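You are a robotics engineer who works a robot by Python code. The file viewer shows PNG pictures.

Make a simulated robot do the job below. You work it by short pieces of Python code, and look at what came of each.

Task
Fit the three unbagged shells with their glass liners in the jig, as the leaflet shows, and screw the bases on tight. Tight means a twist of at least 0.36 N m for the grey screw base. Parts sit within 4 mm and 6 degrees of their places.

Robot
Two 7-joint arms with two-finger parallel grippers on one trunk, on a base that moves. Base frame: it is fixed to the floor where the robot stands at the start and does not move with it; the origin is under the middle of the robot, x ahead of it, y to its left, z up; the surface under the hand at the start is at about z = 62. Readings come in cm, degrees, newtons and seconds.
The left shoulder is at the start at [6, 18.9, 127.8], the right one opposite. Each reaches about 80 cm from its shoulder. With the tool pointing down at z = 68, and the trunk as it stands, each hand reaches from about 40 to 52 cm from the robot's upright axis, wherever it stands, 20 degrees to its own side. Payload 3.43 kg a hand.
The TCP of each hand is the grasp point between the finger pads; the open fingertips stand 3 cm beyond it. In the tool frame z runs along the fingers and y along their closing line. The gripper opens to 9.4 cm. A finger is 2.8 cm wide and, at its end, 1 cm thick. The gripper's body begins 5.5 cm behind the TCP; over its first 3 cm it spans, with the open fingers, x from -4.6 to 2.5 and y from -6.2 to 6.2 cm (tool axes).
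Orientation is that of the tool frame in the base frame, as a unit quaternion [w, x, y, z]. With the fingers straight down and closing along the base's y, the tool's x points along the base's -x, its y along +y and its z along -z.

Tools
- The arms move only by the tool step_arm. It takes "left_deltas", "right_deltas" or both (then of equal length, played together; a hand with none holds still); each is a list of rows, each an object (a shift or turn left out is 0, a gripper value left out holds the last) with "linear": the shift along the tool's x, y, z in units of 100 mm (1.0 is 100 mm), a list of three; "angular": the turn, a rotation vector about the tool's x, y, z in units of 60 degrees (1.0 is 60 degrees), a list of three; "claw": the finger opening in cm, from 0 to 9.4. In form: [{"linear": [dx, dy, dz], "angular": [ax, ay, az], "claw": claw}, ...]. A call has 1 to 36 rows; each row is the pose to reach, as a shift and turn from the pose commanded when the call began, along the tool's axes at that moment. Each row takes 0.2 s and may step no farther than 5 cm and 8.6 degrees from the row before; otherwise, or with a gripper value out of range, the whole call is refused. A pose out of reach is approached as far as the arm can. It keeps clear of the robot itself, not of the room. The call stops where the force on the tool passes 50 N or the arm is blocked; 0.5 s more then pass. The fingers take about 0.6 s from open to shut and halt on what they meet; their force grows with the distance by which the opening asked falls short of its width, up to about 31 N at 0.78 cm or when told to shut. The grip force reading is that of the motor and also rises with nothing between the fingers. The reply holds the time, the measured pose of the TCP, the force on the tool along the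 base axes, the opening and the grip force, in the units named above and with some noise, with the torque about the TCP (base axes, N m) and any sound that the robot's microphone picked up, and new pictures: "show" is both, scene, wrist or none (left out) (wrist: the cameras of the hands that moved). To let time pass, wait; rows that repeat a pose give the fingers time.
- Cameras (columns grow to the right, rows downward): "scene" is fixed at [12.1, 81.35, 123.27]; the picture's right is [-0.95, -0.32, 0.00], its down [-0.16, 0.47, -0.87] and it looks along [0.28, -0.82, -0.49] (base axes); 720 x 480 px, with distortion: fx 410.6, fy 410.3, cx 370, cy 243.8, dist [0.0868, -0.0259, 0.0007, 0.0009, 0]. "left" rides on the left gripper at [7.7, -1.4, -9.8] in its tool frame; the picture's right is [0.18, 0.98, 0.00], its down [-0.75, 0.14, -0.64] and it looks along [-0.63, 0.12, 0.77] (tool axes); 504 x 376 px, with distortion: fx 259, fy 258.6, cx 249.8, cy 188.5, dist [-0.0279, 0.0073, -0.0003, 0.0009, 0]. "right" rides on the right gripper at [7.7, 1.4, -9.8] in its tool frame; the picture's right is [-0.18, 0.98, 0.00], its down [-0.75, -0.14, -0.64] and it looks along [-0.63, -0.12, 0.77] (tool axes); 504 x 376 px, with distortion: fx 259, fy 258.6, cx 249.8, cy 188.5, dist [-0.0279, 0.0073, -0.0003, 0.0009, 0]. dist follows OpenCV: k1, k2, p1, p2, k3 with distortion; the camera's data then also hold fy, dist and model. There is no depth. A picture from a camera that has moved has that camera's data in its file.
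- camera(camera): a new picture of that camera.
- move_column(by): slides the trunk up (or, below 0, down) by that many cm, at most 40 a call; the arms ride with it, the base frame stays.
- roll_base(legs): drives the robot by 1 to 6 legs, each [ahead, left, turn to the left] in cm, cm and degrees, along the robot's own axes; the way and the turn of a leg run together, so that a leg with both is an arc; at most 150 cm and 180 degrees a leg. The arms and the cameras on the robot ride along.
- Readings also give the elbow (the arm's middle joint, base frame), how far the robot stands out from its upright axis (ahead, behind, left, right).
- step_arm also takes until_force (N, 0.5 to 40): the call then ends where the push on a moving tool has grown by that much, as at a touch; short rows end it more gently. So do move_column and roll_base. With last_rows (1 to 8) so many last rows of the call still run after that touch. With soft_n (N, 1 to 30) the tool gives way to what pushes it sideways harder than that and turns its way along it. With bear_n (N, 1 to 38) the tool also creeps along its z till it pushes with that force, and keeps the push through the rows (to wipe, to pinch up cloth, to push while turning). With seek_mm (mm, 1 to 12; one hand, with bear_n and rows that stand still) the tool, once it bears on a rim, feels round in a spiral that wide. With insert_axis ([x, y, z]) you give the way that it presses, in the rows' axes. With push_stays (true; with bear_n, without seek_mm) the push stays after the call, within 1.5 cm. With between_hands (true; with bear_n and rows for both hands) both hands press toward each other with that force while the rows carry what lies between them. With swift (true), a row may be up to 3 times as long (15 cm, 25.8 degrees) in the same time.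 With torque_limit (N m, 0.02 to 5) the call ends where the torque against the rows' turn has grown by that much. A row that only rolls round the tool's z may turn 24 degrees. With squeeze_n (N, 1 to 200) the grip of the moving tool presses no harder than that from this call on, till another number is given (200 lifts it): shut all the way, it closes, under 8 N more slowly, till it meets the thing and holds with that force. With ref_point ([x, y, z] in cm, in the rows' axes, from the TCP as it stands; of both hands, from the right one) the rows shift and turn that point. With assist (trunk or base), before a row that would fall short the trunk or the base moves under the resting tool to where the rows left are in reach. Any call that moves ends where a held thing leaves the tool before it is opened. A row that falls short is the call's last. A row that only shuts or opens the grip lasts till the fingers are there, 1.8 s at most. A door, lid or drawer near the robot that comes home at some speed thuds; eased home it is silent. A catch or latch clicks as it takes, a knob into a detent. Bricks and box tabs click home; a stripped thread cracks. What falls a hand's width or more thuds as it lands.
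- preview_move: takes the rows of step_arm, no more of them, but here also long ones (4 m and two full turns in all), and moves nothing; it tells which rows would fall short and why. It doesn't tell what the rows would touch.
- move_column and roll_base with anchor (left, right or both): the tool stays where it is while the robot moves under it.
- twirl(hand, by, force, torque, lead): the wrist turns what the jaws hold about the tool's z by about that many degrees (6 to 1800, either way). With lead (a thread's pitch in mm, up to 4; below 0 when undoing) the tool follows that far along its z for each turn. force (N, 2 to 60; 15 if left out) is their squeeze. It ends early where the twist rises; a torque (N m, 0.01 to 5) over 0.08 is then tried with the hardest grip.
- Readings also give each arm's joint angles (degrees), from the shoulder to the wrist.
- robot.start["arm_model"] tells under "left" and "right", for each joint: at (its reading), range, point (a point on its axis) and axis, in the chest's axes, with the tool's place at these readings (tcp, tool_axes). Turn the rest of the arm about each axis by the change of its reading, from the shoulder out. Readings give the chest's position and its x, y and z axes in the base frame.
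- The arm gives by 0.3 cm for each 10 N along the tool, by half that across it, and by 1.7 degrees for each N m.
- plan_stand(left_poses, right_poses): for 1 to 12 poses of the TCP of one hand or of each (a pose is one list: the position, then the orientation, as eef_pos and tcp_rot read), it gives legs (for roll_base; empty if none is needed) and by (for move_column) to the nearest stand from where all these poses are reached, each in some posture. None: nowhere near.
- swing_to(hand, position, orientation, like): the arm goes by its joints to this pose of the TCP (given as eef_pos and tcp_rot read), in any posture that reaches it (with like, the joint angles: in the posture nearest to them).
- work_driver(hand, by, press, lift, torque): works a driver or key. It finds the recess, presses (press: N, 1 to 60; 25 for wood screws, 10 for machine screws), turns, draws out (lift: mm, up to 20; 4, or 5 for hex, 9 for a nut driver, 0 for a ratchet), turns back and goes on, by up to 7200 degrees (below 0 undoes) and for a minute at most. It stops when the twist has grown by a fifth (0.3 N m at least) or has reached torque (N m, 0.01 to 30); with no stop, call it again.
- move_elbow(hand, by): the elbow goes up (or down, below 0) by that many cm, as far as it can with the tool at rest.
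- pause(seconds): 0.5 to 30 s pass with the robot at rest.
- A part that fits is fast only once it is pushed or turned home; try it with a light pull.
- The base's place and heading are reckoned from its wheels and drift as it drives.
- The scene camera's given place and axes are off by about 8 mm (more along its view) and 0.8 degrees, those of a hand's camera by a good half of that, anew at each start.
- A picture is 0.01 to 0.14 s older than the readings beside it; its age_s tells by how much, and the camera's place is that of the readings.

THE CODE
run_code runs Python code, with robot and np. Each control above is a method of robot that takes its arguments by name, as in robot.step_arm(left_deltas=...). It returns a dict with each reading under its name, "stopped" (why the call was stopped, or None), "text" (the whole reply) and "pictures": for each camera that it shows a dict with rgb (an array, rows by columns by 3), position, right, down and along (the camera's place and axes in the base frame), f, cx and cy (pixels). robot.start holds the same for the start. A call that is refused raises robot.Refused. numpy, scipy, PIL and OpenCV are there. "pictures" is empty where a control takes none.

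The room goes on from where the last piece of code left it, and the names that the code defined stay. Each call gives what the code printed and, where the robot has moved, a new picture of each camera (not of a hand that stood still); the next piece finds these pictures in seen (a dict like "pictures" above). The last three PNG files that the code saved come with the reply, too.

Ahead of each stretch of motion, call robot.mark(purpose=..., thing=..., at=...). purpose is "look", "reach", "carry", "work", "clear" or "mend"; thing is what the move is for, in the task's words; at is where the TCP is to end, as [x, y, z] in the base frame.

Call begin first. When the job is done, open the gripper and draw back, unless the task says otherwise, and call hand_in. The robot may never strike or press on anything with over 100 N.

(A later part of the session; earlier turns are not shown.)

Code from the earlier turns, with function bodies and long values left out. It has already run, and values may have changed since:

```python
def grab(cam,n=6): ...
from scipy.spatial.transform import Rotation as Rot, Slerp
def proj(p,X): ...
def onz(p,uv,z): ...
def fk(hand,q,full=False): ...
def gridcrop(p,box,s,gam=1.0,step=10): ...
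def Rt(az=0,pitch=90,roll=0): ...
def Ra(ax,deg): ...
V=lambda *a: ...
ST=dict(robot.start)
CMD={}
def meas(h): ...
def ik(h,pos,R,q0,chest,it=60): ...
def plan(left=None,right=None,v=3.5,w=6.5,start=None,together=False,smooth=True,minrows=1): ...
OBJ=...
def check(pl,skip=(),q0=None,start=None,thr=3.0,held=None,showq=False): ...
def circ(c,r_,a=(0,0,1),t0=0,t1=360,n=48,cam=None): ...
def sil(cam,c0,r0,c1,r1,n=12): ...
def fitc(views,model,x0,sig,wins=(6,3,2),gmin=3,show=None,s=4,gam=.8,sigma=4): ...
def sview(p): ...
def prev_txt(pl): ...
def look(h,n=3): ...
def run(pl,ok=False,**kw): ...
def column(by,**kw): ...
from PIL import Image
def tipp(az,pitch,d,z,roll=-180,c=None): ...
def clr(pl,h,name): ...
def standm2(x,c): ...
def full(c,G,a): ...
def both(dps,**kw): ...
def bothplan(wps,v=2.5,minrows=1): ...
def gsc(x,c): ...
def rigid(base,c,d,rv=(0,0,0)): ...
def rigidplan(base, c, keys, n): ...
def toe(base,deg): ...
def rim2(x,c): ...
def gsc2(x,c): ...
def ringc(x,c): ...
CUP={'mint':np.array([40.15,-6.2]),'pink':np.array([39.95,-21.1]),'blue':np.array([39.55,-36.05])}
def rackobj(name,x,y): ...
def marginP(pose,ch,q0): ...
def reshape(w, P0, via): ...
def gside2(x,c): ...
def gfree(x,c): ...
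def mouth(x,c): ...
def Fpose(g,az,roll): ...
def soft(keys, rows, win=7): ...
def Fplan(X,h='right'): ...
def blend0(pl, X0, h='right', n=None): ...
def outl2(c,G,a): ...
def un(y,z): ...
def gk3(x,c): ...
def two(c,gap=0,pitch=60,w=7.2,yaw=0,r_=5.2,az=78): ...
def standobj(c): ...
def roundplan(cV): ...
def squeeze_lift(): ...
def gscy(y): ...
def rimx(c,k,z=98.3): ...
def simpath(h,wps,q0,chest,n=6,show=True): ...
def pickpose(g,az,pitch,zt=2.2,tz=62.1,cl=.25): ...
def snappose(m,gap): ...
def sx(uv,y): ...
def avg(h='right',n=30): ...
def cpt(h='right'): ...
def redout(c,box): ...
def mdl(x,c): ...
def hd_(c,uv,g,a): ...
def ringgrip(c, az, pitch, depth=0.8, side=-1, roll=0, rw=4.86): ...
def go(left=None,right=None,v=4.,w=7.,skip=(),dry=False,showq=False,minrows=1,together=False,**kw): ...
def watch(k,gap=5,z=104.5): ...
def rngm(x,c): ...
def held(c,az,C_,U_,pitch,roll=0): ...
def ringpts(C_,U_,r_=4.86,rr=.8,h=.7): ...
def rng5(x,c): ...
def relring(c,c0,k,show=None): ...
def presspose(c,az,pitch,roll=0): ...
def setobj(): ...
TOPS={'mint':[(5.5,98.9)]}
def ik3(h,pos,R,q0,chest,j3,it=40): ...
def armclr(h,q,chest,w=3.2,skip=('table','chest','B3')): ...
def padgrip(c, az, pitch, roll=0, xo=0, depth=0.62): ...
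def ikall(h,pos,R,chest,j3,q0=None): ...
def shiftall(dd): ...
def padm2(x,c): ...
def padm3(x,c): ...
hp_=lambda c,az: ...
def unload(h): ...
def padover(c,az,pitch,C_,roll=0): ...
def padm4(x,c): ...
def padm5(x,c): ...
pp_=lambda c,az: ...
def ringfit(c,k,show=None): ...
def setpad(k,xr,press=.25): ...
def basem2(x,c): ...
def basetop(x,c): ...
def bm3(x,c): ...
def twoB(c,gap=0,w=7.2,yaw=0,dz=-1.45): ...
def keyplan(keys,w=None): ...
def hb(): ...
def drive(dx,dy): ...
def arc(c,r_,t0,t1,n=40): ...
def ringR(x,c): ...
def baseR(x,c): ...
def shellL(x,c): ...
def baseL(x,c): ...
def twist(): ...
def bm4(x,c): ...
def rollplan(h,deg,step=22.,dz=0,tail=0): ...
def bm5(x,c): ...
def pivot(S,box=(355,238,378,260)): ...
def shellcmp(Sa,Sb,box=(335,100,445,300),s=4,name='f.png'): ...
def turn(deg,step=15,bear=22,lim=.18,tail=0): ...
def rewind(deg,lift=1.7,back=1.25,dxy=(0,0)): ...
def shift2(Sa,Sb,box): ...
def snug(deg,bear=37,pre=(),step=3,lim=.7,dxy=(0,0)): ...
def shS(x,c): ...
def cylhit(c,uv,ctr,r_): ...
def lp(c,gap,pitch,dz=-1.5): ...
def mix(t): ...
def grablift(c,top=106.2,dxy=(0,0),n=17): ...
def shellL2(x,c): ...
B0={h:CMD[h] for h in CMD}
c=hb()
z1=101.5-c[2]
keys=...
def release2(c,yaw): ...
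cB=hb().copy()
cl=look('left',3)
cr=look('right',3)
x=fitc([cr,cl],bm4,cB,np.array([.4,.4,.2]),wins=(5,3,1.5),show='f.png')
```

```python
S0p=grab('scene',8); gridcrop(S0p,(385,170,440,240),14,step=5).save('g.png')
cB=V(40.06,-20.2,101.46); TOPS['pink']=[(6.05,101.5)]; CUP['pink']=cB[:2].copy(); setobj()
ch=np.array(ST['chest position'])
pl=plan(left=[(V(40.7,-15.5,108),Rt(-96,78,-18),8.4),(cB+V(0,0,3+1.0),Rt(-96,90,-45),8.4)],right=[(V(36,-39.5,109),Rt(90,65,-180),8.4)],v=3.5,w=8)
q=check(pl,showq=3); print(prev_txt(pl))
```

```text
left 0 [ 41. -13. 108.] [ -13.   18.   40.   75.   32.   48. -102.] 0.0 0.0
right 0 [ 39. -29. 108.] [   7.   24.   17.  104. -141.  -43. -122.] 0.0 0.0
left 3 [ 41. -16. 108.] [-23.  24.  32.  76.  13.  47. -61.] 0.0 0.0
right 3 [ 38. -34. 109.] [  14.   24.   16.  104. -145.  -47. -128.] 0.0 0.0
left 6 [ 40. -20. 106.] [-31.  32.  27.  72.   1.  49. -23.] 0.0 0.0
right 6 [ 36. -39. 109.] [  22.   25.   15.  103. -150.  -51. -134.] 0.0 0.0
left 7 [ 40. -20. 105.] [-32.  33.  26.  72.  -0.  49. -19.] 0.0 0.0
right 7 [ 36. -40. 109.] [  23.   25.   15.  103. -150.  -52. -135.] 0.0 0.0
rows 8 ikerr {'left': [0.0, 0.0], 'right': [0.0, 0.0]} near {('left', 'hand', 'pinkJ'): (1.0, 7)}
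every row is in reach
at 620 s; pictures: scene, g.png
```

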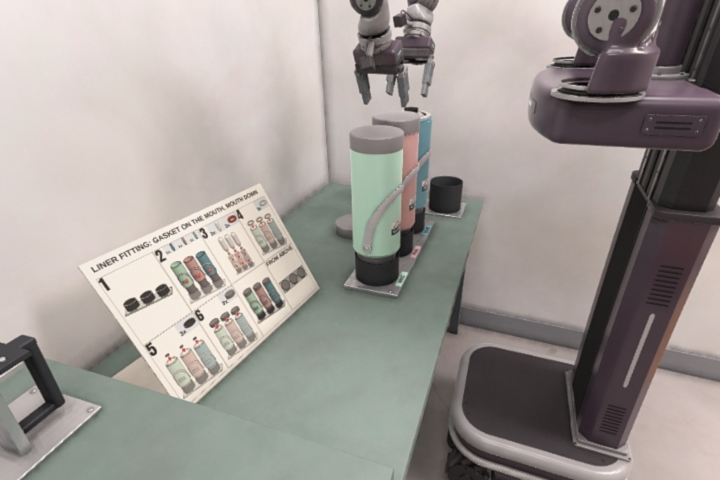

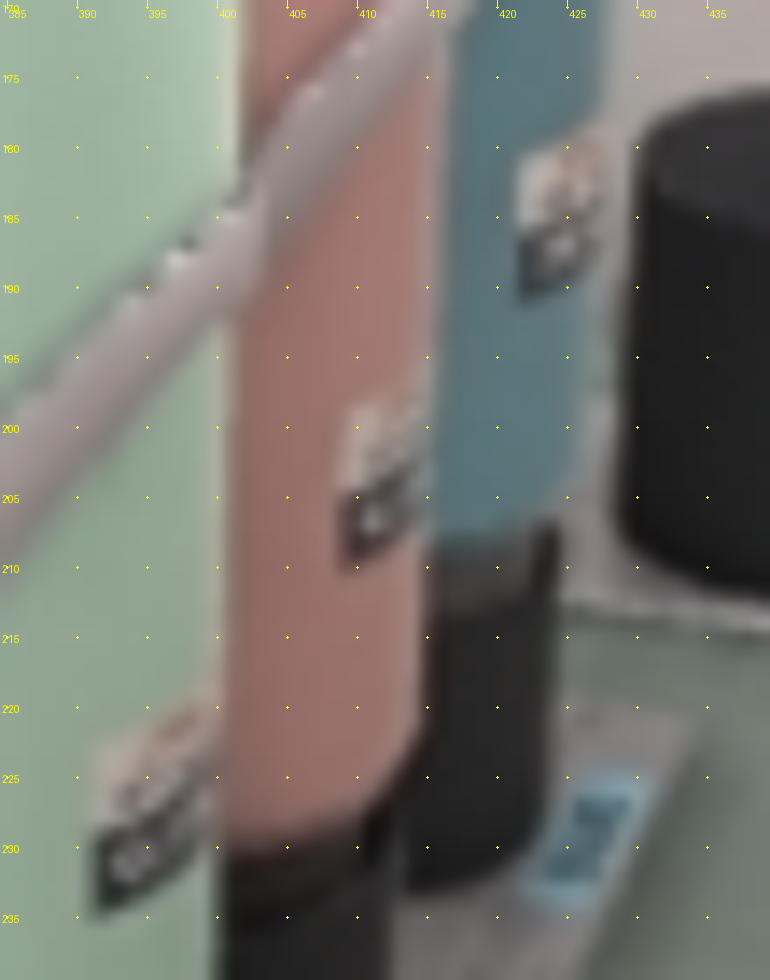

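```python
sv=sview(S0p); CS={}
for k,y,zr in(('mint',-5.49,(74.5,84)),('pink',-20.6,(74.5,77.3)),('blue',-35.3,(74.5,77))):
    x0={'mint':39.89,'pink':39.54,'blue':39.18}[k]
    f=lambda x,c:[max(sil(c,V(x[0],y,92.5 if k!='blue' else 92),5.99,V(x[0],y,96.5),6.0,10),key=lambda L:proj(c,L)[0,0]),max(sil(c,V(x[0],y,zr[0]),5.9,V(x[0],y,77.3),5.91,8),key=lambda L:proj(c,L)[0,0])]
    xx=fitc([sv],f,np.array([x0]),np.array([.5]),wins=(2.5,1.5)); CS[k]=np.array([xx[0],y])
for k,uv in(('mint',(390.8,235.2)),('pink',(408.6,210.6)),('blue',(421.4,191.3))): print(k,CS[k],cylhit(sv,uv,CS[k],5.92))
robot.mark(purpose='reach',thing='second grey screw base',at=[40.06,-20.2,104.5])
r=run(pl)
deg=-(163-ST['left_joint angles'][6]); pl2=rollplan('left',deg); check(pl2); t=prev_txt(pl2); print(deg,t); assert 'every row' in t
r=run(pl2)
cl=look('left',3); x=fitc([cl],bm5,cB,np.array([.4,.4,.1]),wins=(5,3,1.5),show='f.png'); print(x-meas('left')[0])
```

```text
fit [39.9] n 18 med 0.35 px
fit [39.7] n 18 med 0.28 px
fit [39.47] n 12 med 0.10 px
mint [39.9  -5.49] (array([35.07, -2.07, 77.94]), np.float64(-54.744279766832875))
pink [ 39.7 -20.6] (array([ 34.57, -17.65,  77.74]), np.float64(-60.07987574137218))
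blue [ 39.47 -35.3 ] (array([ 34.31, -32.39,  77.75]), np.float64(-60.57696221022953))
t 622.7 stopped None
  left [ 39.9  -20.4  105.46] dcmd [-0.16 -0.2   0.  ] 0.1deg F [0.8, -0.2, 0.2] T [-0.02, 0.02, -0.01] w 8.37 0.1 q [-32, 30, 31, 69, 0, 50, -19]
  right [ 36.19 -39.43 109.05] dcmd [0.19 0.07 0.05] 0.3deg F [-0.7, 1.4, -0.1] T [0.01, -0.01, -0.03] w 8.39 0.1 q [23, 24, 16, 102, -150, -52, -134]
  > left joints allow a turn about the tool's z of: [150.0, -190.0]
  > right joints allow a turn about the tool's z of: [300.0, -40.0]
  > stops so far: 1
rows 10 ikerr {'left': [0.0, 0.0]} near {('left', 'hand', 'pinkJ'): (1.0, 9)}
-181.7 every row is in reach
t 625.1 stopped None
  left [ 39.92 -20.42 105.43] dcmd [ 0.02 -0.02 -0.03] 0.2deg F [0.5, -0.1, -1.1] T [-0.02, 0.02, -0.02] w 8.37 0.0 q [-32, 30, 30, 70, 0, 50, 163]
  right [ 36.19 -39.44 109.04] dcmd [ 0.   -0.01 -0.01] 0.0deg F [-0.6, -0.4, -1.5] T [-0.03, 0.0, 0.0] w 8.39 0.1 q [23, 24, 16, 102, -150, -52, -134]
  > left joints allow a turn about the tool's z of: [330.0, -10.0]
  > stops so far: 1
fit [ 40.03 -20.34 101.33] n 57 med 0.03 px
[ 0.11  0.08 -4.1 ]
at 625 s; pictures: scene, right, left, f.png
```

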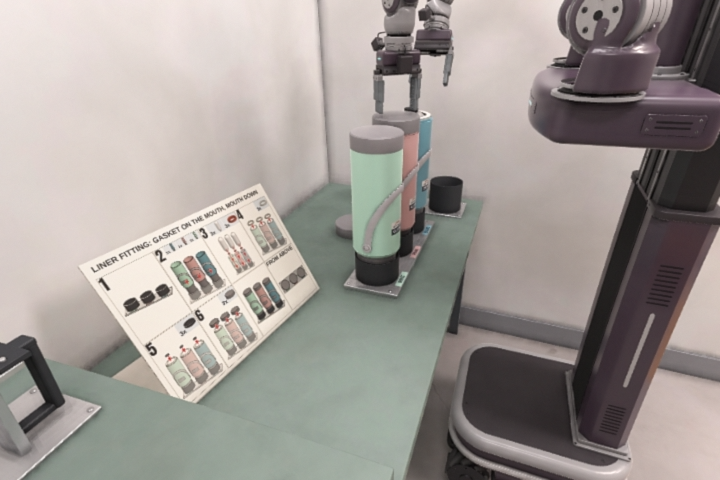

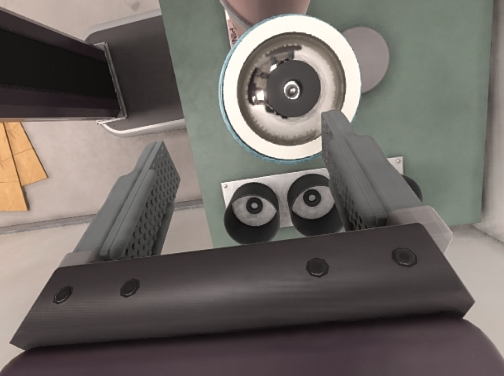

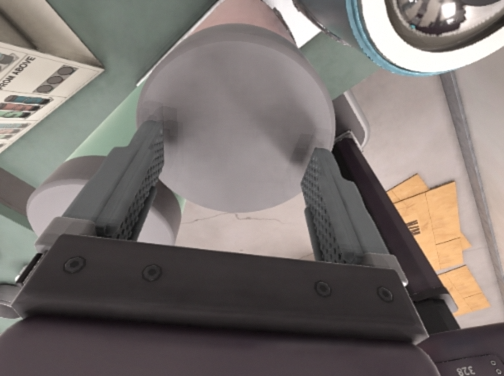

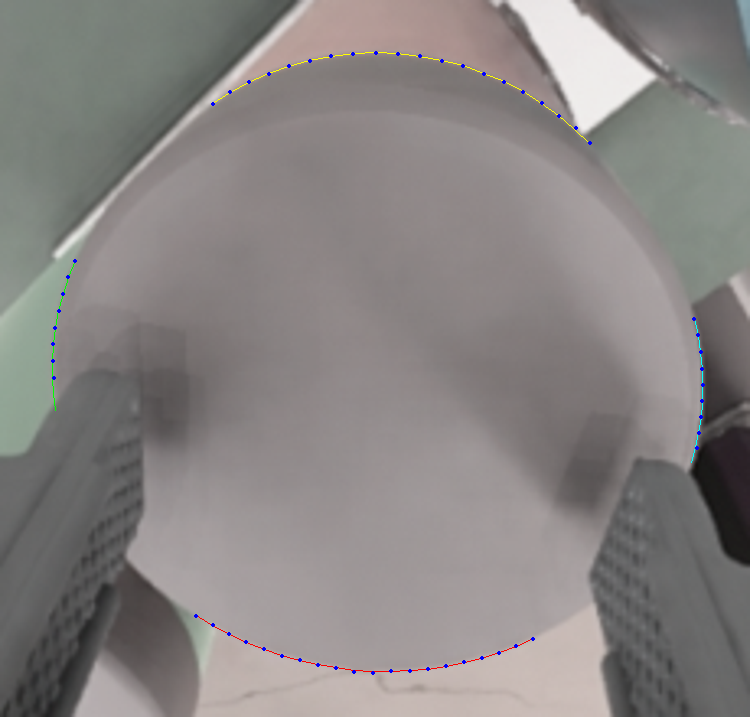

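```python
def setdown(dxy,zs=(.35,.8,1.15,1.4,1.55)):
    p,R=CMD['left']; R=Rot.from_rotvec(np.cross(R[:,2],V(0,0,-1))).as_matrix()@R
    P_=np.array([p+V(dxy[0],dxy[1],0)*min(1,k/2)+V(0,0,-z) for k,z in enumerate(zs,1)])
    return run({'left':(P_,np.array([R]*len(zs)),np.full(len(zs),8.4))})
robot.mark(purpose='work',thing='second grey screw base',at=[40.06,-20.3,104.0])
setdown((.15,.1))
r=turn(326,step=18,bear=22,lim=.18)
S1=grab('scene',8); BXP=(405,194,415,214); print(shift2(S0p,S1,BXP)); shellcmp(S0p,S1,(365,100,445,260),6)
```

```text
t 626.4 stopped None
  left [ 40.15 -20.21 104.46] dcmd [0.08 0.11 0.58] 0.4deg F [-1.1, 0.8, 15.0] T [0.08, 0.28, 0.0] w 8.38 0.4 q [-32, 32, 30, 69, 0, 49, 162]
  right [ 36.11 -39.46 109.19] dcmd [-0.08 -0.03  0.14] 0.2deg F [-1.3, 0.1, 0.4] T [-0.02, -0.01, 0.0] w 8.39 0.1 q [23, 24, 16, 102, -150, -52, -134]
  > left joints allow a turn about the tool's z of: [330.0, -10.0]
  > stops so far: 1
t 630.8 stopped None
  left [ 40.12 -20.24 104.27] dcmd [-0.03 -0.03 -0.19] 0.2deg F [-0.9, 1.6, 21.0] T [0.09, 0.18, 0.09] w 8.38 0.3 q [-32, 33, 29, 70, 0, 48, -163]
  right [ 36.07 -39.44 109.24] dcmd [-0.12 -0.01  0.19] 0.2deg F [0.3, -0.2, 0.6] T [0.02, -0.01, -0.01] w 8.39 0.0 q [23, 24, 16, 102, -150, -52, -134]
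  > left joints allow a turn about the tool's z of: [0.0, -330.0]
  > stops so far: 1
turned 325.8 dz -0.19 Tz 0.09
(array([-0.2,  0. ]), 0.96)
at 631 s; pictures: scene, left, f.png
```

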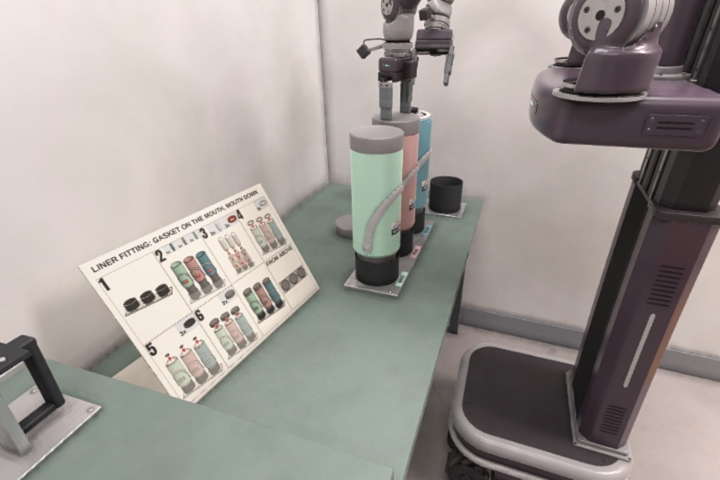

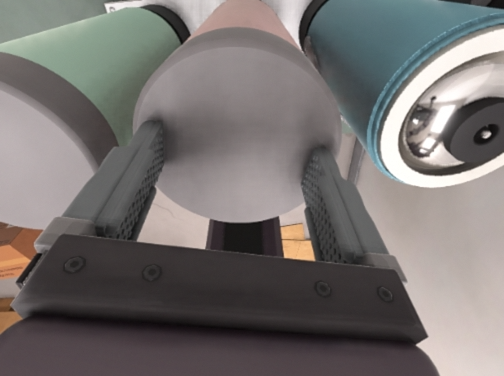

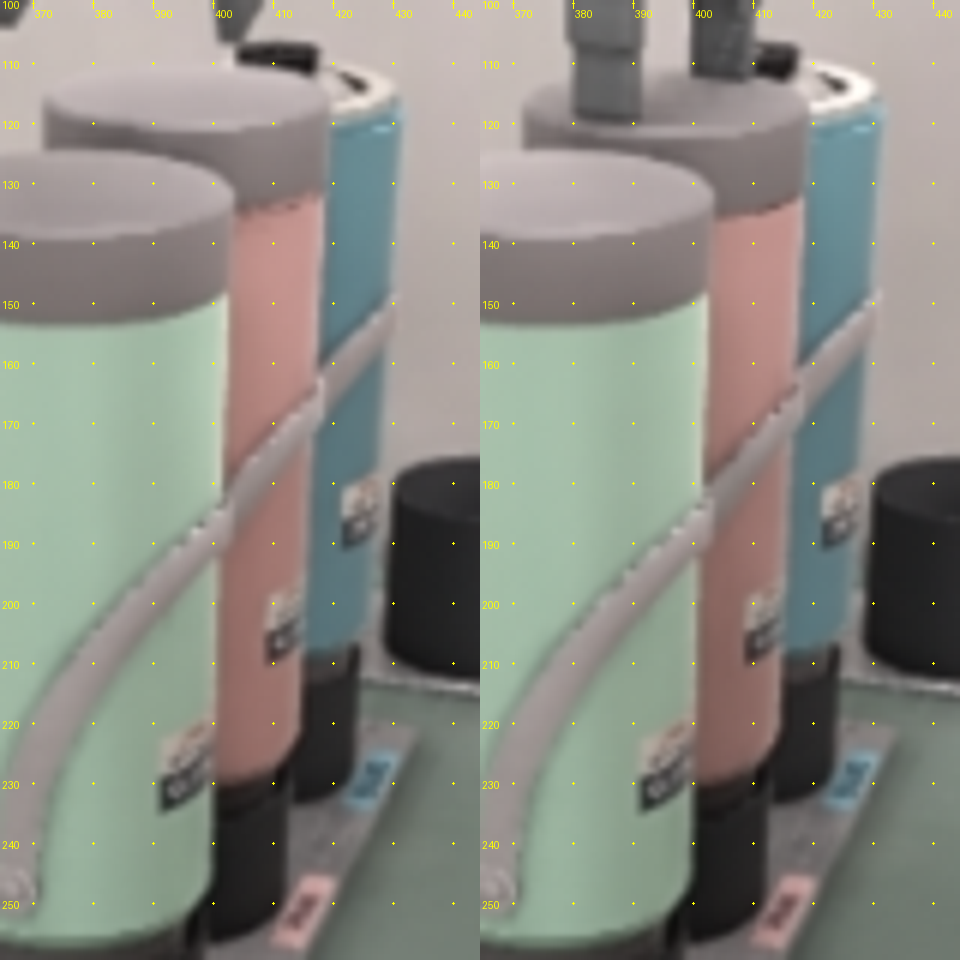

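```python
r=rewind(326)
r=turn(195,step=18,bear=26,lim=.25)
S2=grab('scene',8); print(shift2(S0p,S2,BXP))
```

```text
t 635.6 stopped None
  left [ 40.17 -20.21 104.27] dcmd [ 0.05  0.03 -0.45] 0.2deg F [0.0, 0.5, 13.8] T [0.08, 0.19, -0.05] w 8.37 0.0 q [-32, 34, 28, 71, 0, 48, 163]
  right [ 36.15 -39.46 109.22] dcmd [-0.04 -0.03  0.17] 0.1deg F [0.4, -0.1, -0.2] T [0.03, 0.02, -0.02] w 8.39 0.0 q [23, 24, 16, 102, -150, -52, -134]
  > left joints allow a turn about the tool's z of: [330.0, -10.0]
  > stops so far: 1
t 638.5 stopped None
  left [ 40.01 -20.17 104.13] dcmd [-0.16  0.04 -0.14] 0.2deg F [-2.8, 1.0, 22.7] T [0.11, 0.15, 0.06] w 8.37 0.0 q [-32, 34, 27, 71, 0, 48, -32]
  right [ 36.05 -39.44 109.17] dcmd [-0.14 -0.01  0.12] 0.1deg F [0.8, 0.4, 0.4] T [-0.02, 0.01, -0.02] w 8.39 0.0 q [23, 24, 16, 102, -150, -52, -133]
  > left joints allow a turn about the tool's z of: [140.0, -200.0]
  > stops so far: 1
turned 194.9 dz -0.14 Tz 0.06
(array([-0.3,  0. ]), 0.926)
at 638 s; pictures: scene, left
```

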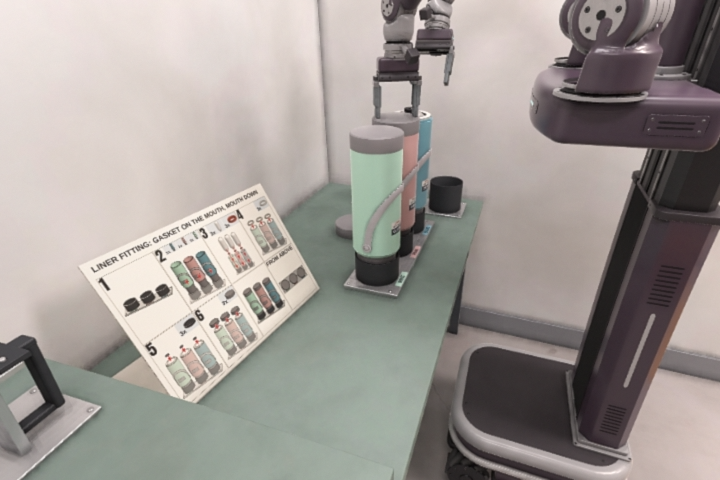

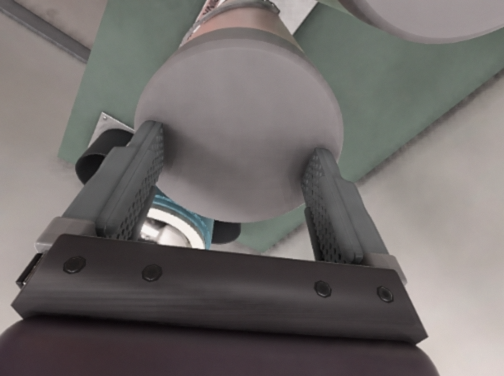

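```python
r=snug(76,bear=37,pre=(.3,),step=4,lim=.48)
S3=grab('scene',8); print(shift2(S0p,S3,BXP)); shellcmp(S0p,S3,(365,100,445,260),6)
```

```text
t 644.4 stopped stopped in row 18 (left hand): the torque grew by the amount asked; the commanded pose is now the measured one
  left [ 40.41 -20.3  104.06] dcmd [ 0.4  -0.13  0.23] 12.1deg F [-1.2, 0.4, 4.9] T [-0.15, -0.16, 0.08] w 8.36 0.0 q [-32, 34, 27, 71, 0, 48, -96]
  right [ 36.34 -39.53 109.23] dcmd [ 0.15 -0.1   0.18] 0.3deg F [0.3, 0.7, 0.0] T [0.06, 0.0, 0.02] w 8.39 0.1 q [23, 24, 16, 102, -150, -52, -134]
  > left joints allow a turn about the tool's z of: [70.0, -260.0]
  > stops so far: 1
  > stopped in row 18 (left hand): the torque grew by the amount asked; the commanded pose is now the measured one
turned 63.9 Tz 0.08
(array([-0.4,  0.1]), 0.931)
at 645 s; pictures: scene, left, f.png
```

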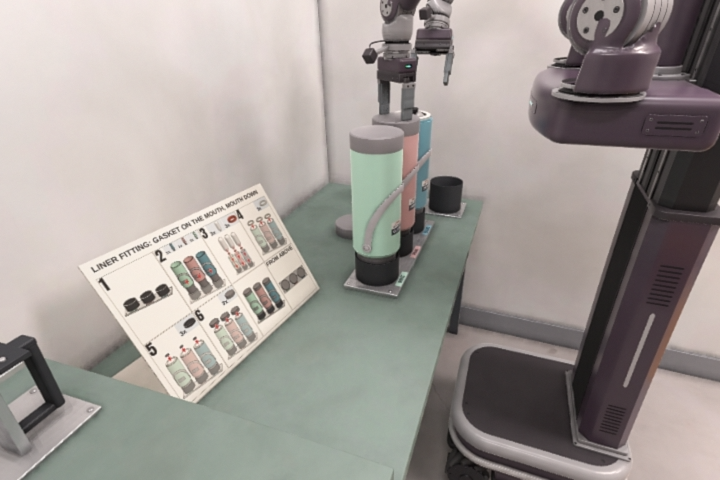

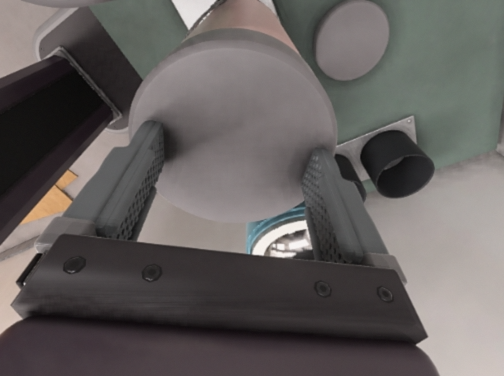

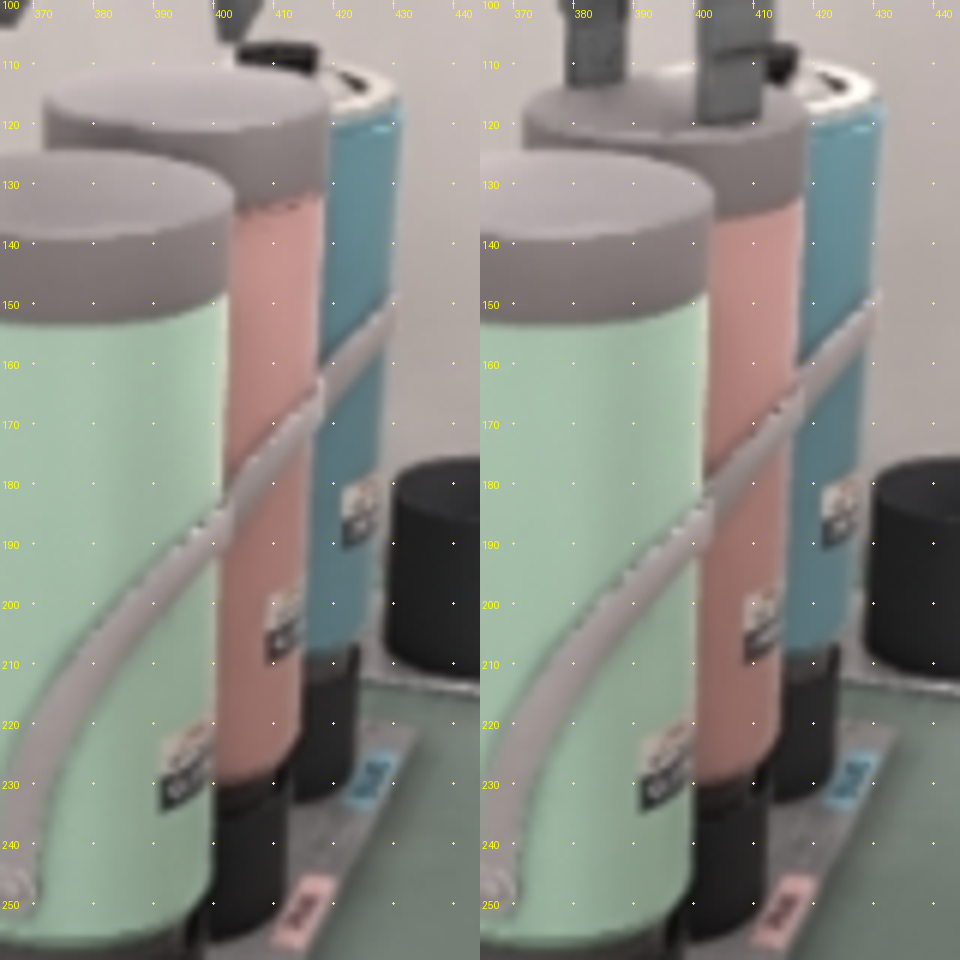

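```python
def lastturn(a=4.5):
    p,R=CMD['left']; j0=ST['left_joint angles'][6]
    P_=[p+V(0,0,-.45),p+V(0,0,-.95),p+V(0,0,-1.3),p+V(0,0,-1.3)]; R_=[R]*4
    for t in(1/3,2/3,1): P_.append(P_[-1]); R_.append(R@Ra('z',a*t))
    r=run({'left':(np.array(P_),np.array(R_),np.full(len(P_),8.4))},ok=True,bear_n=38); print('turned',j0-ST['left_joint angles'][6])
lastturn(4.5)
S4=grab('scene',8); print(shift2(S0p,S4,BXP))
```

```text
t 646.3 stopped None
  left [ 40.2  -20.34 104.11] dcmd [-0.21 -0.04  1.35] 0.9deg F [-1.1, 3.4, 37.9] T [0.2, 0.41, 0.53] w 8.39 0.1 q [-32, 35, 26, 70, 0, 48, -100]
  right [ 35.89 -39.29 109.32] dcmd [-0.3   0.14  0.27] 0.5deg F [-0.5, -0.5, -0.1] T [0.02, 0.03, -0.02] w 8.39 0.0 q [23, 24, 16, 102, -150, -52, -134]
  > left joints allow a turn about the tool's z of: [70.0, -270.0]
  > stops so far: 1
turned 3.5999999999999943
(array([-0.6,  0.1]), 0.922)
at 646 s; pictures: scene, left
```

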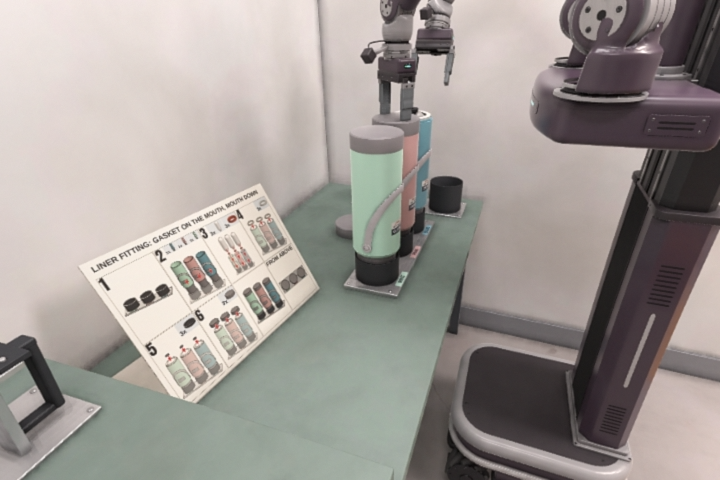

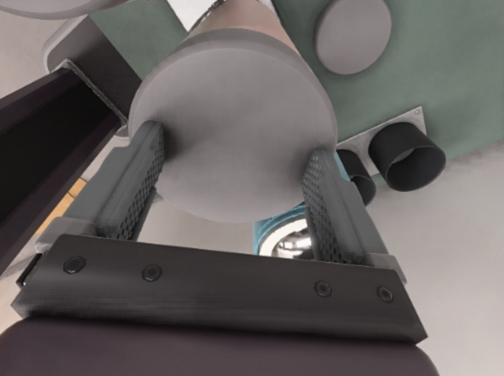

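```python
TOPS['pink']=[(6.05,101.1)]; setobj(); print(OBJ['B3'],OBJ['rack1'],CUP)
cl=look('left',3)
xB3=fitc([cl],lambda x,c:[circ(V(x[0],x[1],65.3),5.9,cam=c,t0=80,t1=280,n=50)],np.array(OBJ['B3'][0][:2]),np.array([1,1.]),wins=(7,3,1.5),show='f.png')
ch=np.array(ST['chest position']); print(ch,ST['robot x, y, heading'])
unload('left'); cH=V(ch[0]+42.5,ch[1],108.5); TH=twoB(cH,1.5)
pl=plan(left=[(CMD['left'][0]+V(0,0,4),CMD['left'][1],8.4),(V(39.5,-16,109),Rt(-105,84,0),7.8),TH['left']],right=[(CMD['right'][0],CMD['right'][1],8.4),(CMD['right'][0]+V(0,3,0),CMD['right'][1],8),TH['right']],v=3.8,w=7,together=True)
q=check(pl,showq=3,skip=('pinkJ',)); print(prev_txt(pl)); print(pl['left'][0].round(1))
```

```text
[(np.float64(56.00007924010614), np.float64(-29.41066135862281), 6.2, 62, 65.2)] [(np.float64(44.00007924010614), np.float64(-55.810661358622816), 5.7, 62, 72.6)] {'mint': array([40.24, -5.11]), 'pink': array([ 40.06, -20.2 ]), 'blue': array([ 39.58, -34.84])}
fit [ 55.82 -29.5 ] n 44 med 0.03 px
[ -5.82 -14.3  122.35] [-5.6, -14.15, -0.1]
left 0 [ 40. -20. 104.] [ -32.   36.   26.   70.   -0.   48. -100.] 0.0 0.0
right 0 [ 36. -39. 109.] [  23.   25.   15.  101. -151.  -53. -133.] 0.0 0.0
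left 3 [ 40. -19. 108.] [-30.  31.  23.  74.   2.  52. -93.] 0.0 0.0
right 3 [ 36. -39. 109.] [  22.   25.   15.  102. -150.  -52. -133.] 0.0 0.0
left 6 [ 39. -15. 109.] [-23.  25.  24.  84.  11.  47. -86.] 0.0 0.0
right 6 [ 36. -35. 109.] [  17.   23.   16.  104. -148.  -49. -131.] 0.0 0.0
left 9 [ 37.  -7. 109.] [  -5.   14.   30.   96.   34.   43. -112.] 0.0 0.0
right 9 [ 37. -25. 109.] [   1.   21.   17.  107. -141.  -43. -121.] 0.0 0.0
left 10 [ 37.  -5. 109.] [  -2.   13.   31.   97.   38.   44. -116.] 0.0 0.0
right 10 [ 37. -23. 109.] [  -2.   21.   17.  107. -141.  -42. -119.] 0.0 0.0
rows 11 ikerr {'left': [0.0, 0.0], 'right': [0.0, 0.0]} near {}
every row is in reach
[[ 40.2 -20.3 103.9]
 [ 40.2 -20.3 106.6]
 [ 40.1 -20.  107.6]
 [ 40.  -19.1 108.3]
 [ 39.8 -17.9 108.7]
 [ 39.6 -16.5 109. ]
 [ 39.2 -14.8 109. ]
 [ 38.7 -12.5 109.1]
 [ 37.9  -9.6 109.1]
 [ 37.   -6.6 109.1]
 [ 36.7  -5.5 109.2]]
at 646 s; pictures: scene, f.png
```

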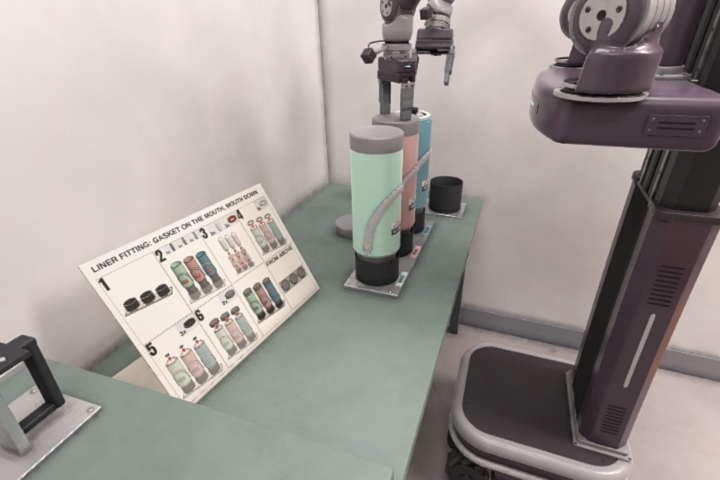

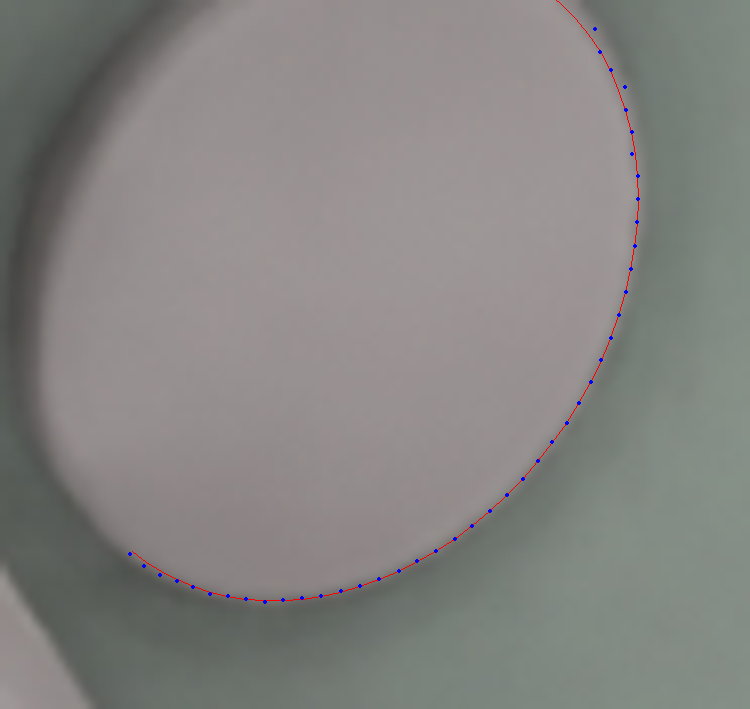

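```python
B3c=V(55.9,-29.5,65.4); OBJ['B3']=[(55.9,-29.5,6.05,62,65.4)]
save=list(ST['chest position'])
for cz in(117,114,111):
    ST['chest position']=[55.9-42.5,-29.5,cz]
    T0=twoB(V(55.9,-29.5,108.5-122.35+cz),1.5); st={h:T0[h][:2] for h in T0}; T1=twoB(B3c+V(0,0,3.5),.9); T2=twoB(B3c,.4)
    p2=plan(left=[T1['left'],T2['left']],right=[T1['right'],T2['right']],start=st,together=True)
    qq=check(p2,q0=q,start=st,skip=('B3',),thr=5); print(cz,{h:qq[h].round(0) for h in qq})
ST['chest position']=save
```

```text
rows 13 ikerr {'left': [0.0, 0.0], 'right': [0.0, 0.0]} near {('left', 'hand', 'pinkJ'): (3.4, 5), ('right', 'hand', 'blueJ'): (4.5, 12), ('left', 'arm', 'mintJ'): (1.7, 12), ('left', 'arm', 'pinkJ'): (1.9, 12), ('left', 'hand', 'cupP'): (4.2, 12), ('left', 'hand', 'table'): (0.9, 12), ('right', 'hand', 'table'): (0.9, 12), ('right', 'hand', 'rack2'): (4.9, 12)}
117 {'left': array([  -4.,   75.,   44.,   48.,   68.,   27., -151.]), 'right': array([  -4.,   78.,   36.,   56., -107.,  -26., -157.])}
rows 12 ikerr {'left': [0.0, 0.0], 'right': [0.0, 0.0]} near {('left', 'hand', 'pinkJ'): (3.4, 4), ('right', 'hand', 'blueJ'): (4.5, 11), ('left', 'arm', 'mintJ'): (1.8, 11), ('left', 'arm', 'pinkJ'): (2.0, 11), ('left', 'hand', 'cupP'): (4.2, 11), ('left', 'hand', 'table'): (0.9, 11), ('right', 'hand', 'table'): (0.9, 11), ('right', 'hand', 'rack2'): (4.9, 11)}
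114 {'left': array([  -4.,   68.,   47.,   53.,   69.,   27., -152.]), 'right': array([  -4.,   71.,   38.,   61., -106.,  -26., -158.])}
rows 11 ikerr {'left': [0.0, 0.0], 'right': [0.0, 0.0]} near {('left', 'hand', 'pinkJ'): (3.4, 3), ('right', 'hand', 'blueJ'): (4.5, 10), ('left', 'arm', 'mintJ'): (1.7, 9), ('left', 'arm', 'pinkJ'): (2.0, 10), ('left', 'hand', 'cupP'): (4.2, 10), ('left', 'hand', 'table'): (0.9, 10), ('right', 'hand', 'table'): (0.9, 10), ('right', 'hand', 'rack2'): (4.9, 10)}
111 {'left': array([  -4.,   60.,   49.,   58.,   69.,   27., -152.]), 'right': array([  -4.,   65.,   39.,   67., -106.,  -26., -158.])}
at 646 s; pictures: none, as the robot has not moved
```

```python
robot.mark(purpose='clear',thing='second grey screw base',at=[float(v) for v in TH['left'][0]])
r=run(pl)
robot.mark(purpose='reach',thing='third grey screw base',at=[float(v) for v in twoB(B3c)['left'][0]])
d=B3c[:2]-(meas('left')[0]+meas('right')[0])[:2]/2; print(d)
r=drive(*d)
cl=look('left',3); cr=look('right',3)
xB3=fitc([cr],basetop,B3c[:2].copy(),np.array([1,1.]),wins=(7,3,1.5),show='f.png')
```

```text
t 650.0 stopped None
  left [ 37.14  -5.45 108.83] dcmd [ 0.46  0.03 -0.32] 1.4deg F [0.9, 0.2, 1.1] T [0.0, 0.0, -0.01] w 7.2 0.0 q [-2, 10, 37, 93, 36, 45, -116]
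  right [ 36.77 -22.89 109.4 ] dcmd [0.09 0.23 0.25] 0.3deg F [-0.9, -0.5, 0.4] T [-0.03, -0.02, -0.03] w 7.29 0.0 q [-2, 19, 18, 107, -140, -42, -119]
  > left joints allow a turn about the tool's z of: [60.0, -290.0]
  > right joints allow a turn about the tool's z of: [290.0, -50.0]
  > stops so far: 1
[ 18.95 -15.33]
t 652.3 stopped None
  left [ 56.48 -20.93 108.82] dcmd [0. 0. 0.] 0.0deg F [0.6, -0.5, 0.2] T [0.0, 0.0, -0.03] w 7.2 0.0 q [-2, 11, 37, 92, 36, 46, -116]
  right [ 55.93 -38.49 109.25] dcmd [0. 0. 0.] 0.0deg F [0.7, -0.6, -0.9] T [0.01, -0.05, -0.02] w 7.29 0.1 q [-2, 19, 18, 107, -140, -42, -119]
  > stops so far: 1
[13.39, -30.12, -0.0] [13.88, -29.95, 122.41]
fit [ 55.9  -29.24] n 50 med 0.07 px
at 652 s; pictures: scene, right, left, f.png
```

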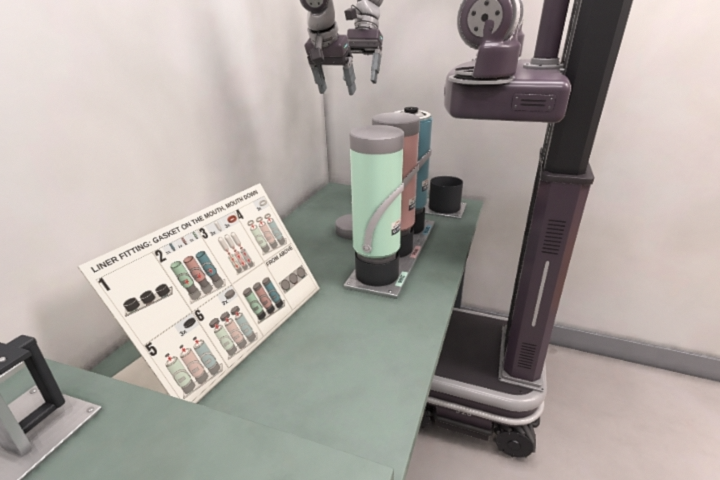

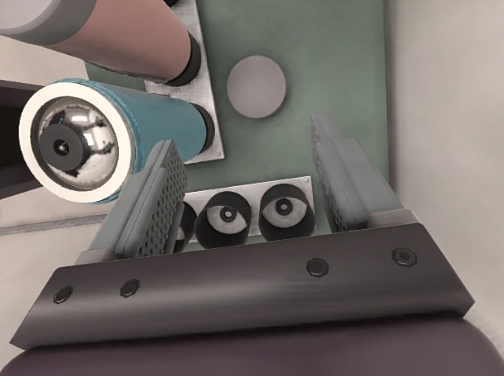

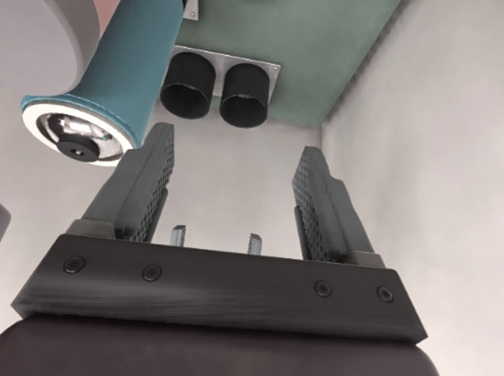

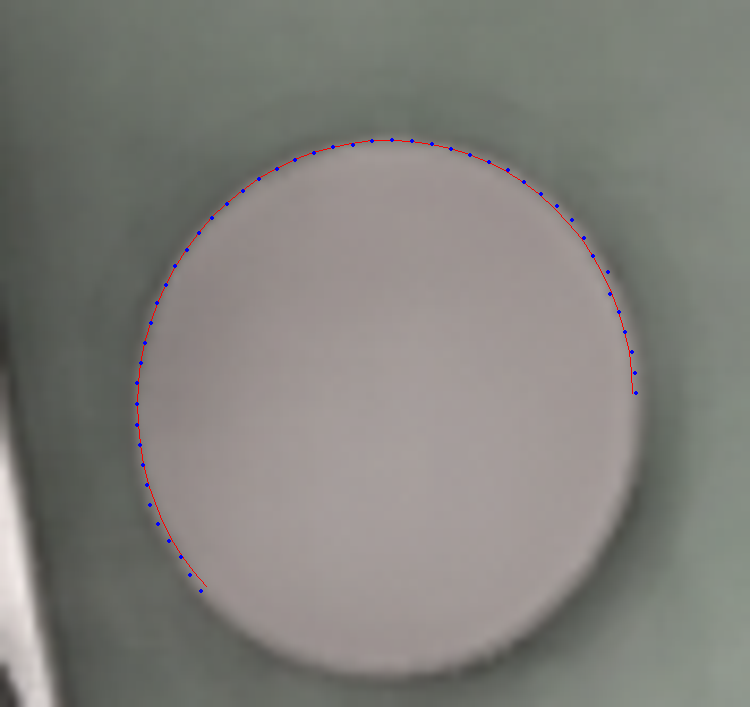

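```python
xb_=ringfit(cr,'blue'); dd=np.r_[xb_[:2]-CUP['blue'],0]; print(dd); shiftall(dd)
B3c=V(55.95,-29.35,65.4); OBJ['B3']=[(55.95,-29.35,6.05,62,65.4)]
print(ST['left_elbow'] if 'left_elbow' in ST else [k for k in ST if 'elbow' in k])
save=list(ST['chest position']); q={h:np.array(ST[h+'_joint angles'],float) for h in CMD}
def elbowq(h,q,dq3,p,R,ch):
    q2=q.copy()
    for i in range(10):
        q2[2]+=dq3/10*1.8; q2,_,_=ik(h,p,R,q2,ch,20)
    return q2
for dq in(0,-15,-25):
    q0=dict(q); q0['left']=elbowq('left',q['left'],dq,*CMD['left'],np.array(save))
    print(dq,q0['left'].round(0),(fk('left',q0['left'],True)[2]+save)[2:4].round(1).tolist())
    ST['chest position']=[save[0],save[1],117.4]; st={h:(CMD[h][0]-V(0,0,5),CMD[h][1]) for h in CMD}; T1=twoB(B3c+V(0,0,3.5),.9); T2=twoB(B3c,.4)
    p2=plan(left=[T1['left'],T2['left']],right=[T1['right'],T2['right']],start=st,together=True)
    qq=check(p2,q0=q0,start=st,skip=('B3','table'),thr=4); print({h:qq[h].round(0) for h in qq})
    ST['chest position']=save
```

```text
fit [ 39.73 -35.15  98.59  -0.01   0.01] n 81 med 0.02 px
[ 0.15 -0.3   0.  ]
[36.82, -11.44, 146.21]
0 [  -2.   12.   35.   93.   36.   45. -116.] [[23.0, -11.0, 138.0], [37.0, -11.5, 146.2]]
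rows 13 ikerr {'left': [0.0, 0.0], 'right': [0.0, 0.0]} near {('left', 'hand', 'pinkJ'): (3.3, 10), ('left', 'arm', 'mintJ'): (1.3, 11), ('left', 'arm', 'pinkJ'): (1.9, 12)}
{'left': array([  -3.,   75.,   48.,   45.,   67.,   27., -151.]), 'right': array([  -5.,   78.,   38.,   54., -106.,  -26., -157.])}
-15 [  -2.   21.   19.  105.   38.   43. -119.] [[25.4, -11.1, 137.3], [38.1, -11.6, 147.3]]
rows 13 ikerr {'left': [0.0, 0.0], 'right': [0.0, 0.0]} near {('left', 'hand', 'pinkJ'): (3.3, 10), ('left', 'arm', 'mintJ'): (2.1, 12), ('left', 'arm', 'pinkJ'): (2.6, 12)}
{'left': array([  -3.,   78.,   39.,   54.,   72.,   26., -157.]), 'right': array([  -5.,   78.,   38.,   54., -106.,  -26., -157.])}
-25 [  -2.   26.    9.  111.   39.   41. -120.] [[26.7, -11.1, 136.7], [38.6, -11.6, 147.7]]
rows 13 ikerr {'left': [0.0, 0.0], 'right': [0.0, 0.0]} near {('left', 'hand', 'pinkJ'): (3.3, 10), ('left', 'arm', 'mintJ'): (2.2, 12), ('left', 'arm', 'pinkJ'): (2.6, 12)}
{'left': array([  -3.,   78.,   37.,   55.,   73.,   26., -158.]), 'right': array([  -5.,   78.,   38.,   54., -106.,  -26., -157.])}
at 652 s; pictures: none, as the robot has not moved
```

```python
column(-5)
T1=twoB(B3c+V(0,0,5),0.9)
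r=go(left=[T1['left']],right=[T1['right']],v=3.0,together=True)
cl=look('left',3); cr=look('right',3)
x=fitc([cr,cl],bm3,np.r_[B3c[:2],6.04,65.4],np.array([.5,.5,.03,.2]),wins=(7,3,1.5),show='f.png')
```

```text
t 653.5 stopped None
  left [ 56.48 -20.91 103.9 ] dcmd [0. 0. 0.] 0.0deg F [-0.8, -0.4, -0.3] T [0.01, -0.02, 0.01] w 7.2 0.0 q [-2, 10, 38, 92, 36, 46, -116]
  right [ 55.84 -38.42 104.41] dcmd [0. 0. 0.] 0.0deg F [-0.2, 0.1, 0.7] T [0.02, 0.0, 0.02] w 7.29 0.0 q [-2, 19, 18, 108, -140, -41, -120]
  > stops so far: 1
rows 13 ikerr {'left': [0.0, 0.0], 'right': [0.0, 0.0]} near {('left', 'arm', 'mintJ'): (2.2, 12)}
every row is in reach
t 657.2 stopped None
  left [ 55.97 -21.17  70.95] dcmd [ 0.02 -0.04 -0.1 ] 0.3deg F [0.6, -0.4, -1.0] T [-0.02, -0.02, -0.02] w 7.2 0.0 q [-2, 60, 55, 52, 66, 28, -151]
  right [ 56.07 -37.7   71.08] dcmd [ 0.12 -0.13  0.03] 0.3deg F [-0.2, -0.2, 0.1] T [-0.04, -0.01, -0.01] w 7.29 0.1 q [-4, 66, 41, 65, -104, -26, -160]
  > left joints allow a turn about the tool's z of: [50.0, -340.0]
  > right joints allow a turn about the tool's z of: [340.0, -50.0]
  > stops so far: 1
fit [ 56.06 -29.58   6.11  65.32] n 118 med 0.02 px
at 657 s; pictures: scene, right, left, f.png
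```

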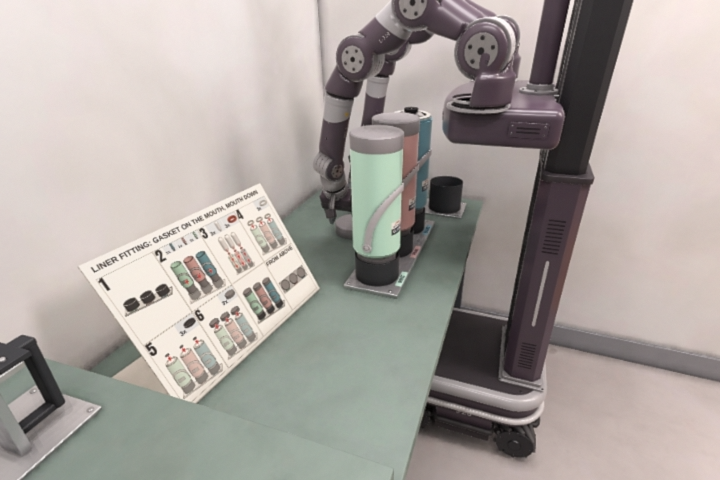

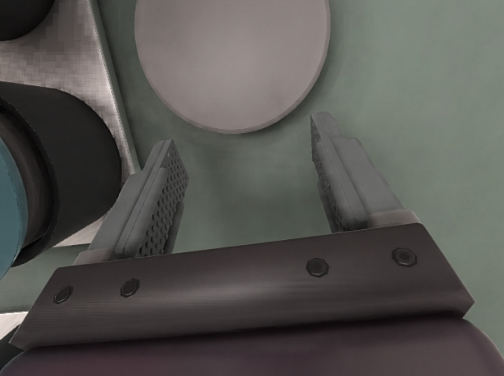

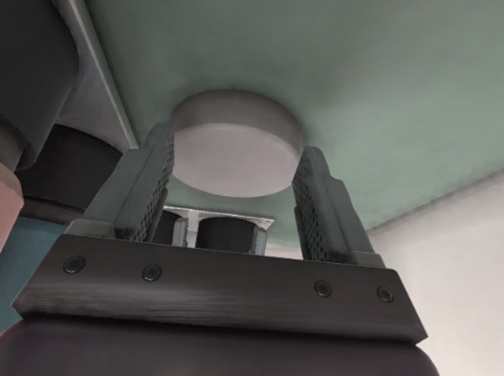

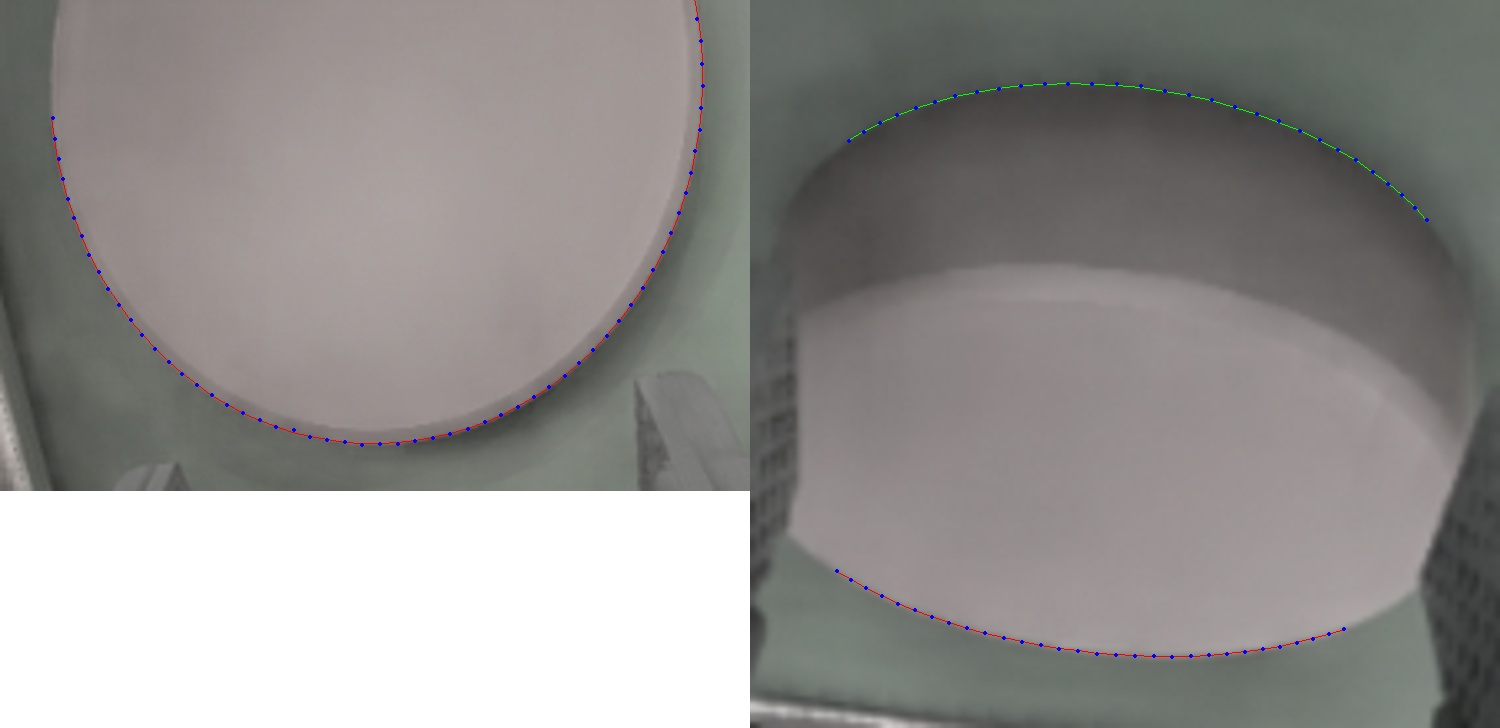

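```python
B3c=V(56.06,-29.58,65.4)
keys=[twoB(B3c+V(0,0,z),g) for z,g in((4.3,.85),(3.1,.8),(1.9,.7),(.8,.6),(.1,.45),(-.1,.25),(-.1,.05),(-.1,-.1),(-.1,-.2),(-.1,-.2))]
pl=keyplan(keys); q=check(pl,skip=('B3',)); t=prev_txt(pl); print(t,q)
Pj=fk('left',q['left'],True)[2]+np.array(ST['chest position']); print(Pj.round(1))
a,b=Pj[5],Pj[3]; X=a+(b-a)*((101-a[2])/(b[2]-a[2])); print(X,{k:round(float(np.linalg.norm(X[:2]-CUP[k])-6.05),1) for k in CUP})
```

```text
rows 10 ikerr {'left': [0.0, 0.0], 'right': [0.0, 0.0]} near {('left', 'arm', 'pinkJ'): (1.3, 8), ('left', 'arm', 'mintJ'): (1.2, 5), ('left', 'hand', 'table'): (0.8, 5), ('right', 'hand', 'table'): (0.8, 5)}
every row is in reach {'left': array([  -4.78,   73.74,   49.31,   43.09,   66.32,   27.29, -148.46]), 'right': array([  -4.94,   76.98,   39.74,   52.63, -107.45,  -26.29, -155.23])}
[[ 19.7 -10.7 107. ]
 [ 19.6 -10.7 117. ]
 [ 34.8 -12.  121.5]
 [ 46.2 -12.9 109.9]
 [ 51.6 -13.4 102.4]
 [ 56.1 -13.8  84.5]
 [ 56.1 -16.8  78.2]]
[ 49.68 -13.23 101.  ] {'mint': 6.1, 'pink': 5.9, 'blue': 18.0}
at 657 s; pictures: scene
```

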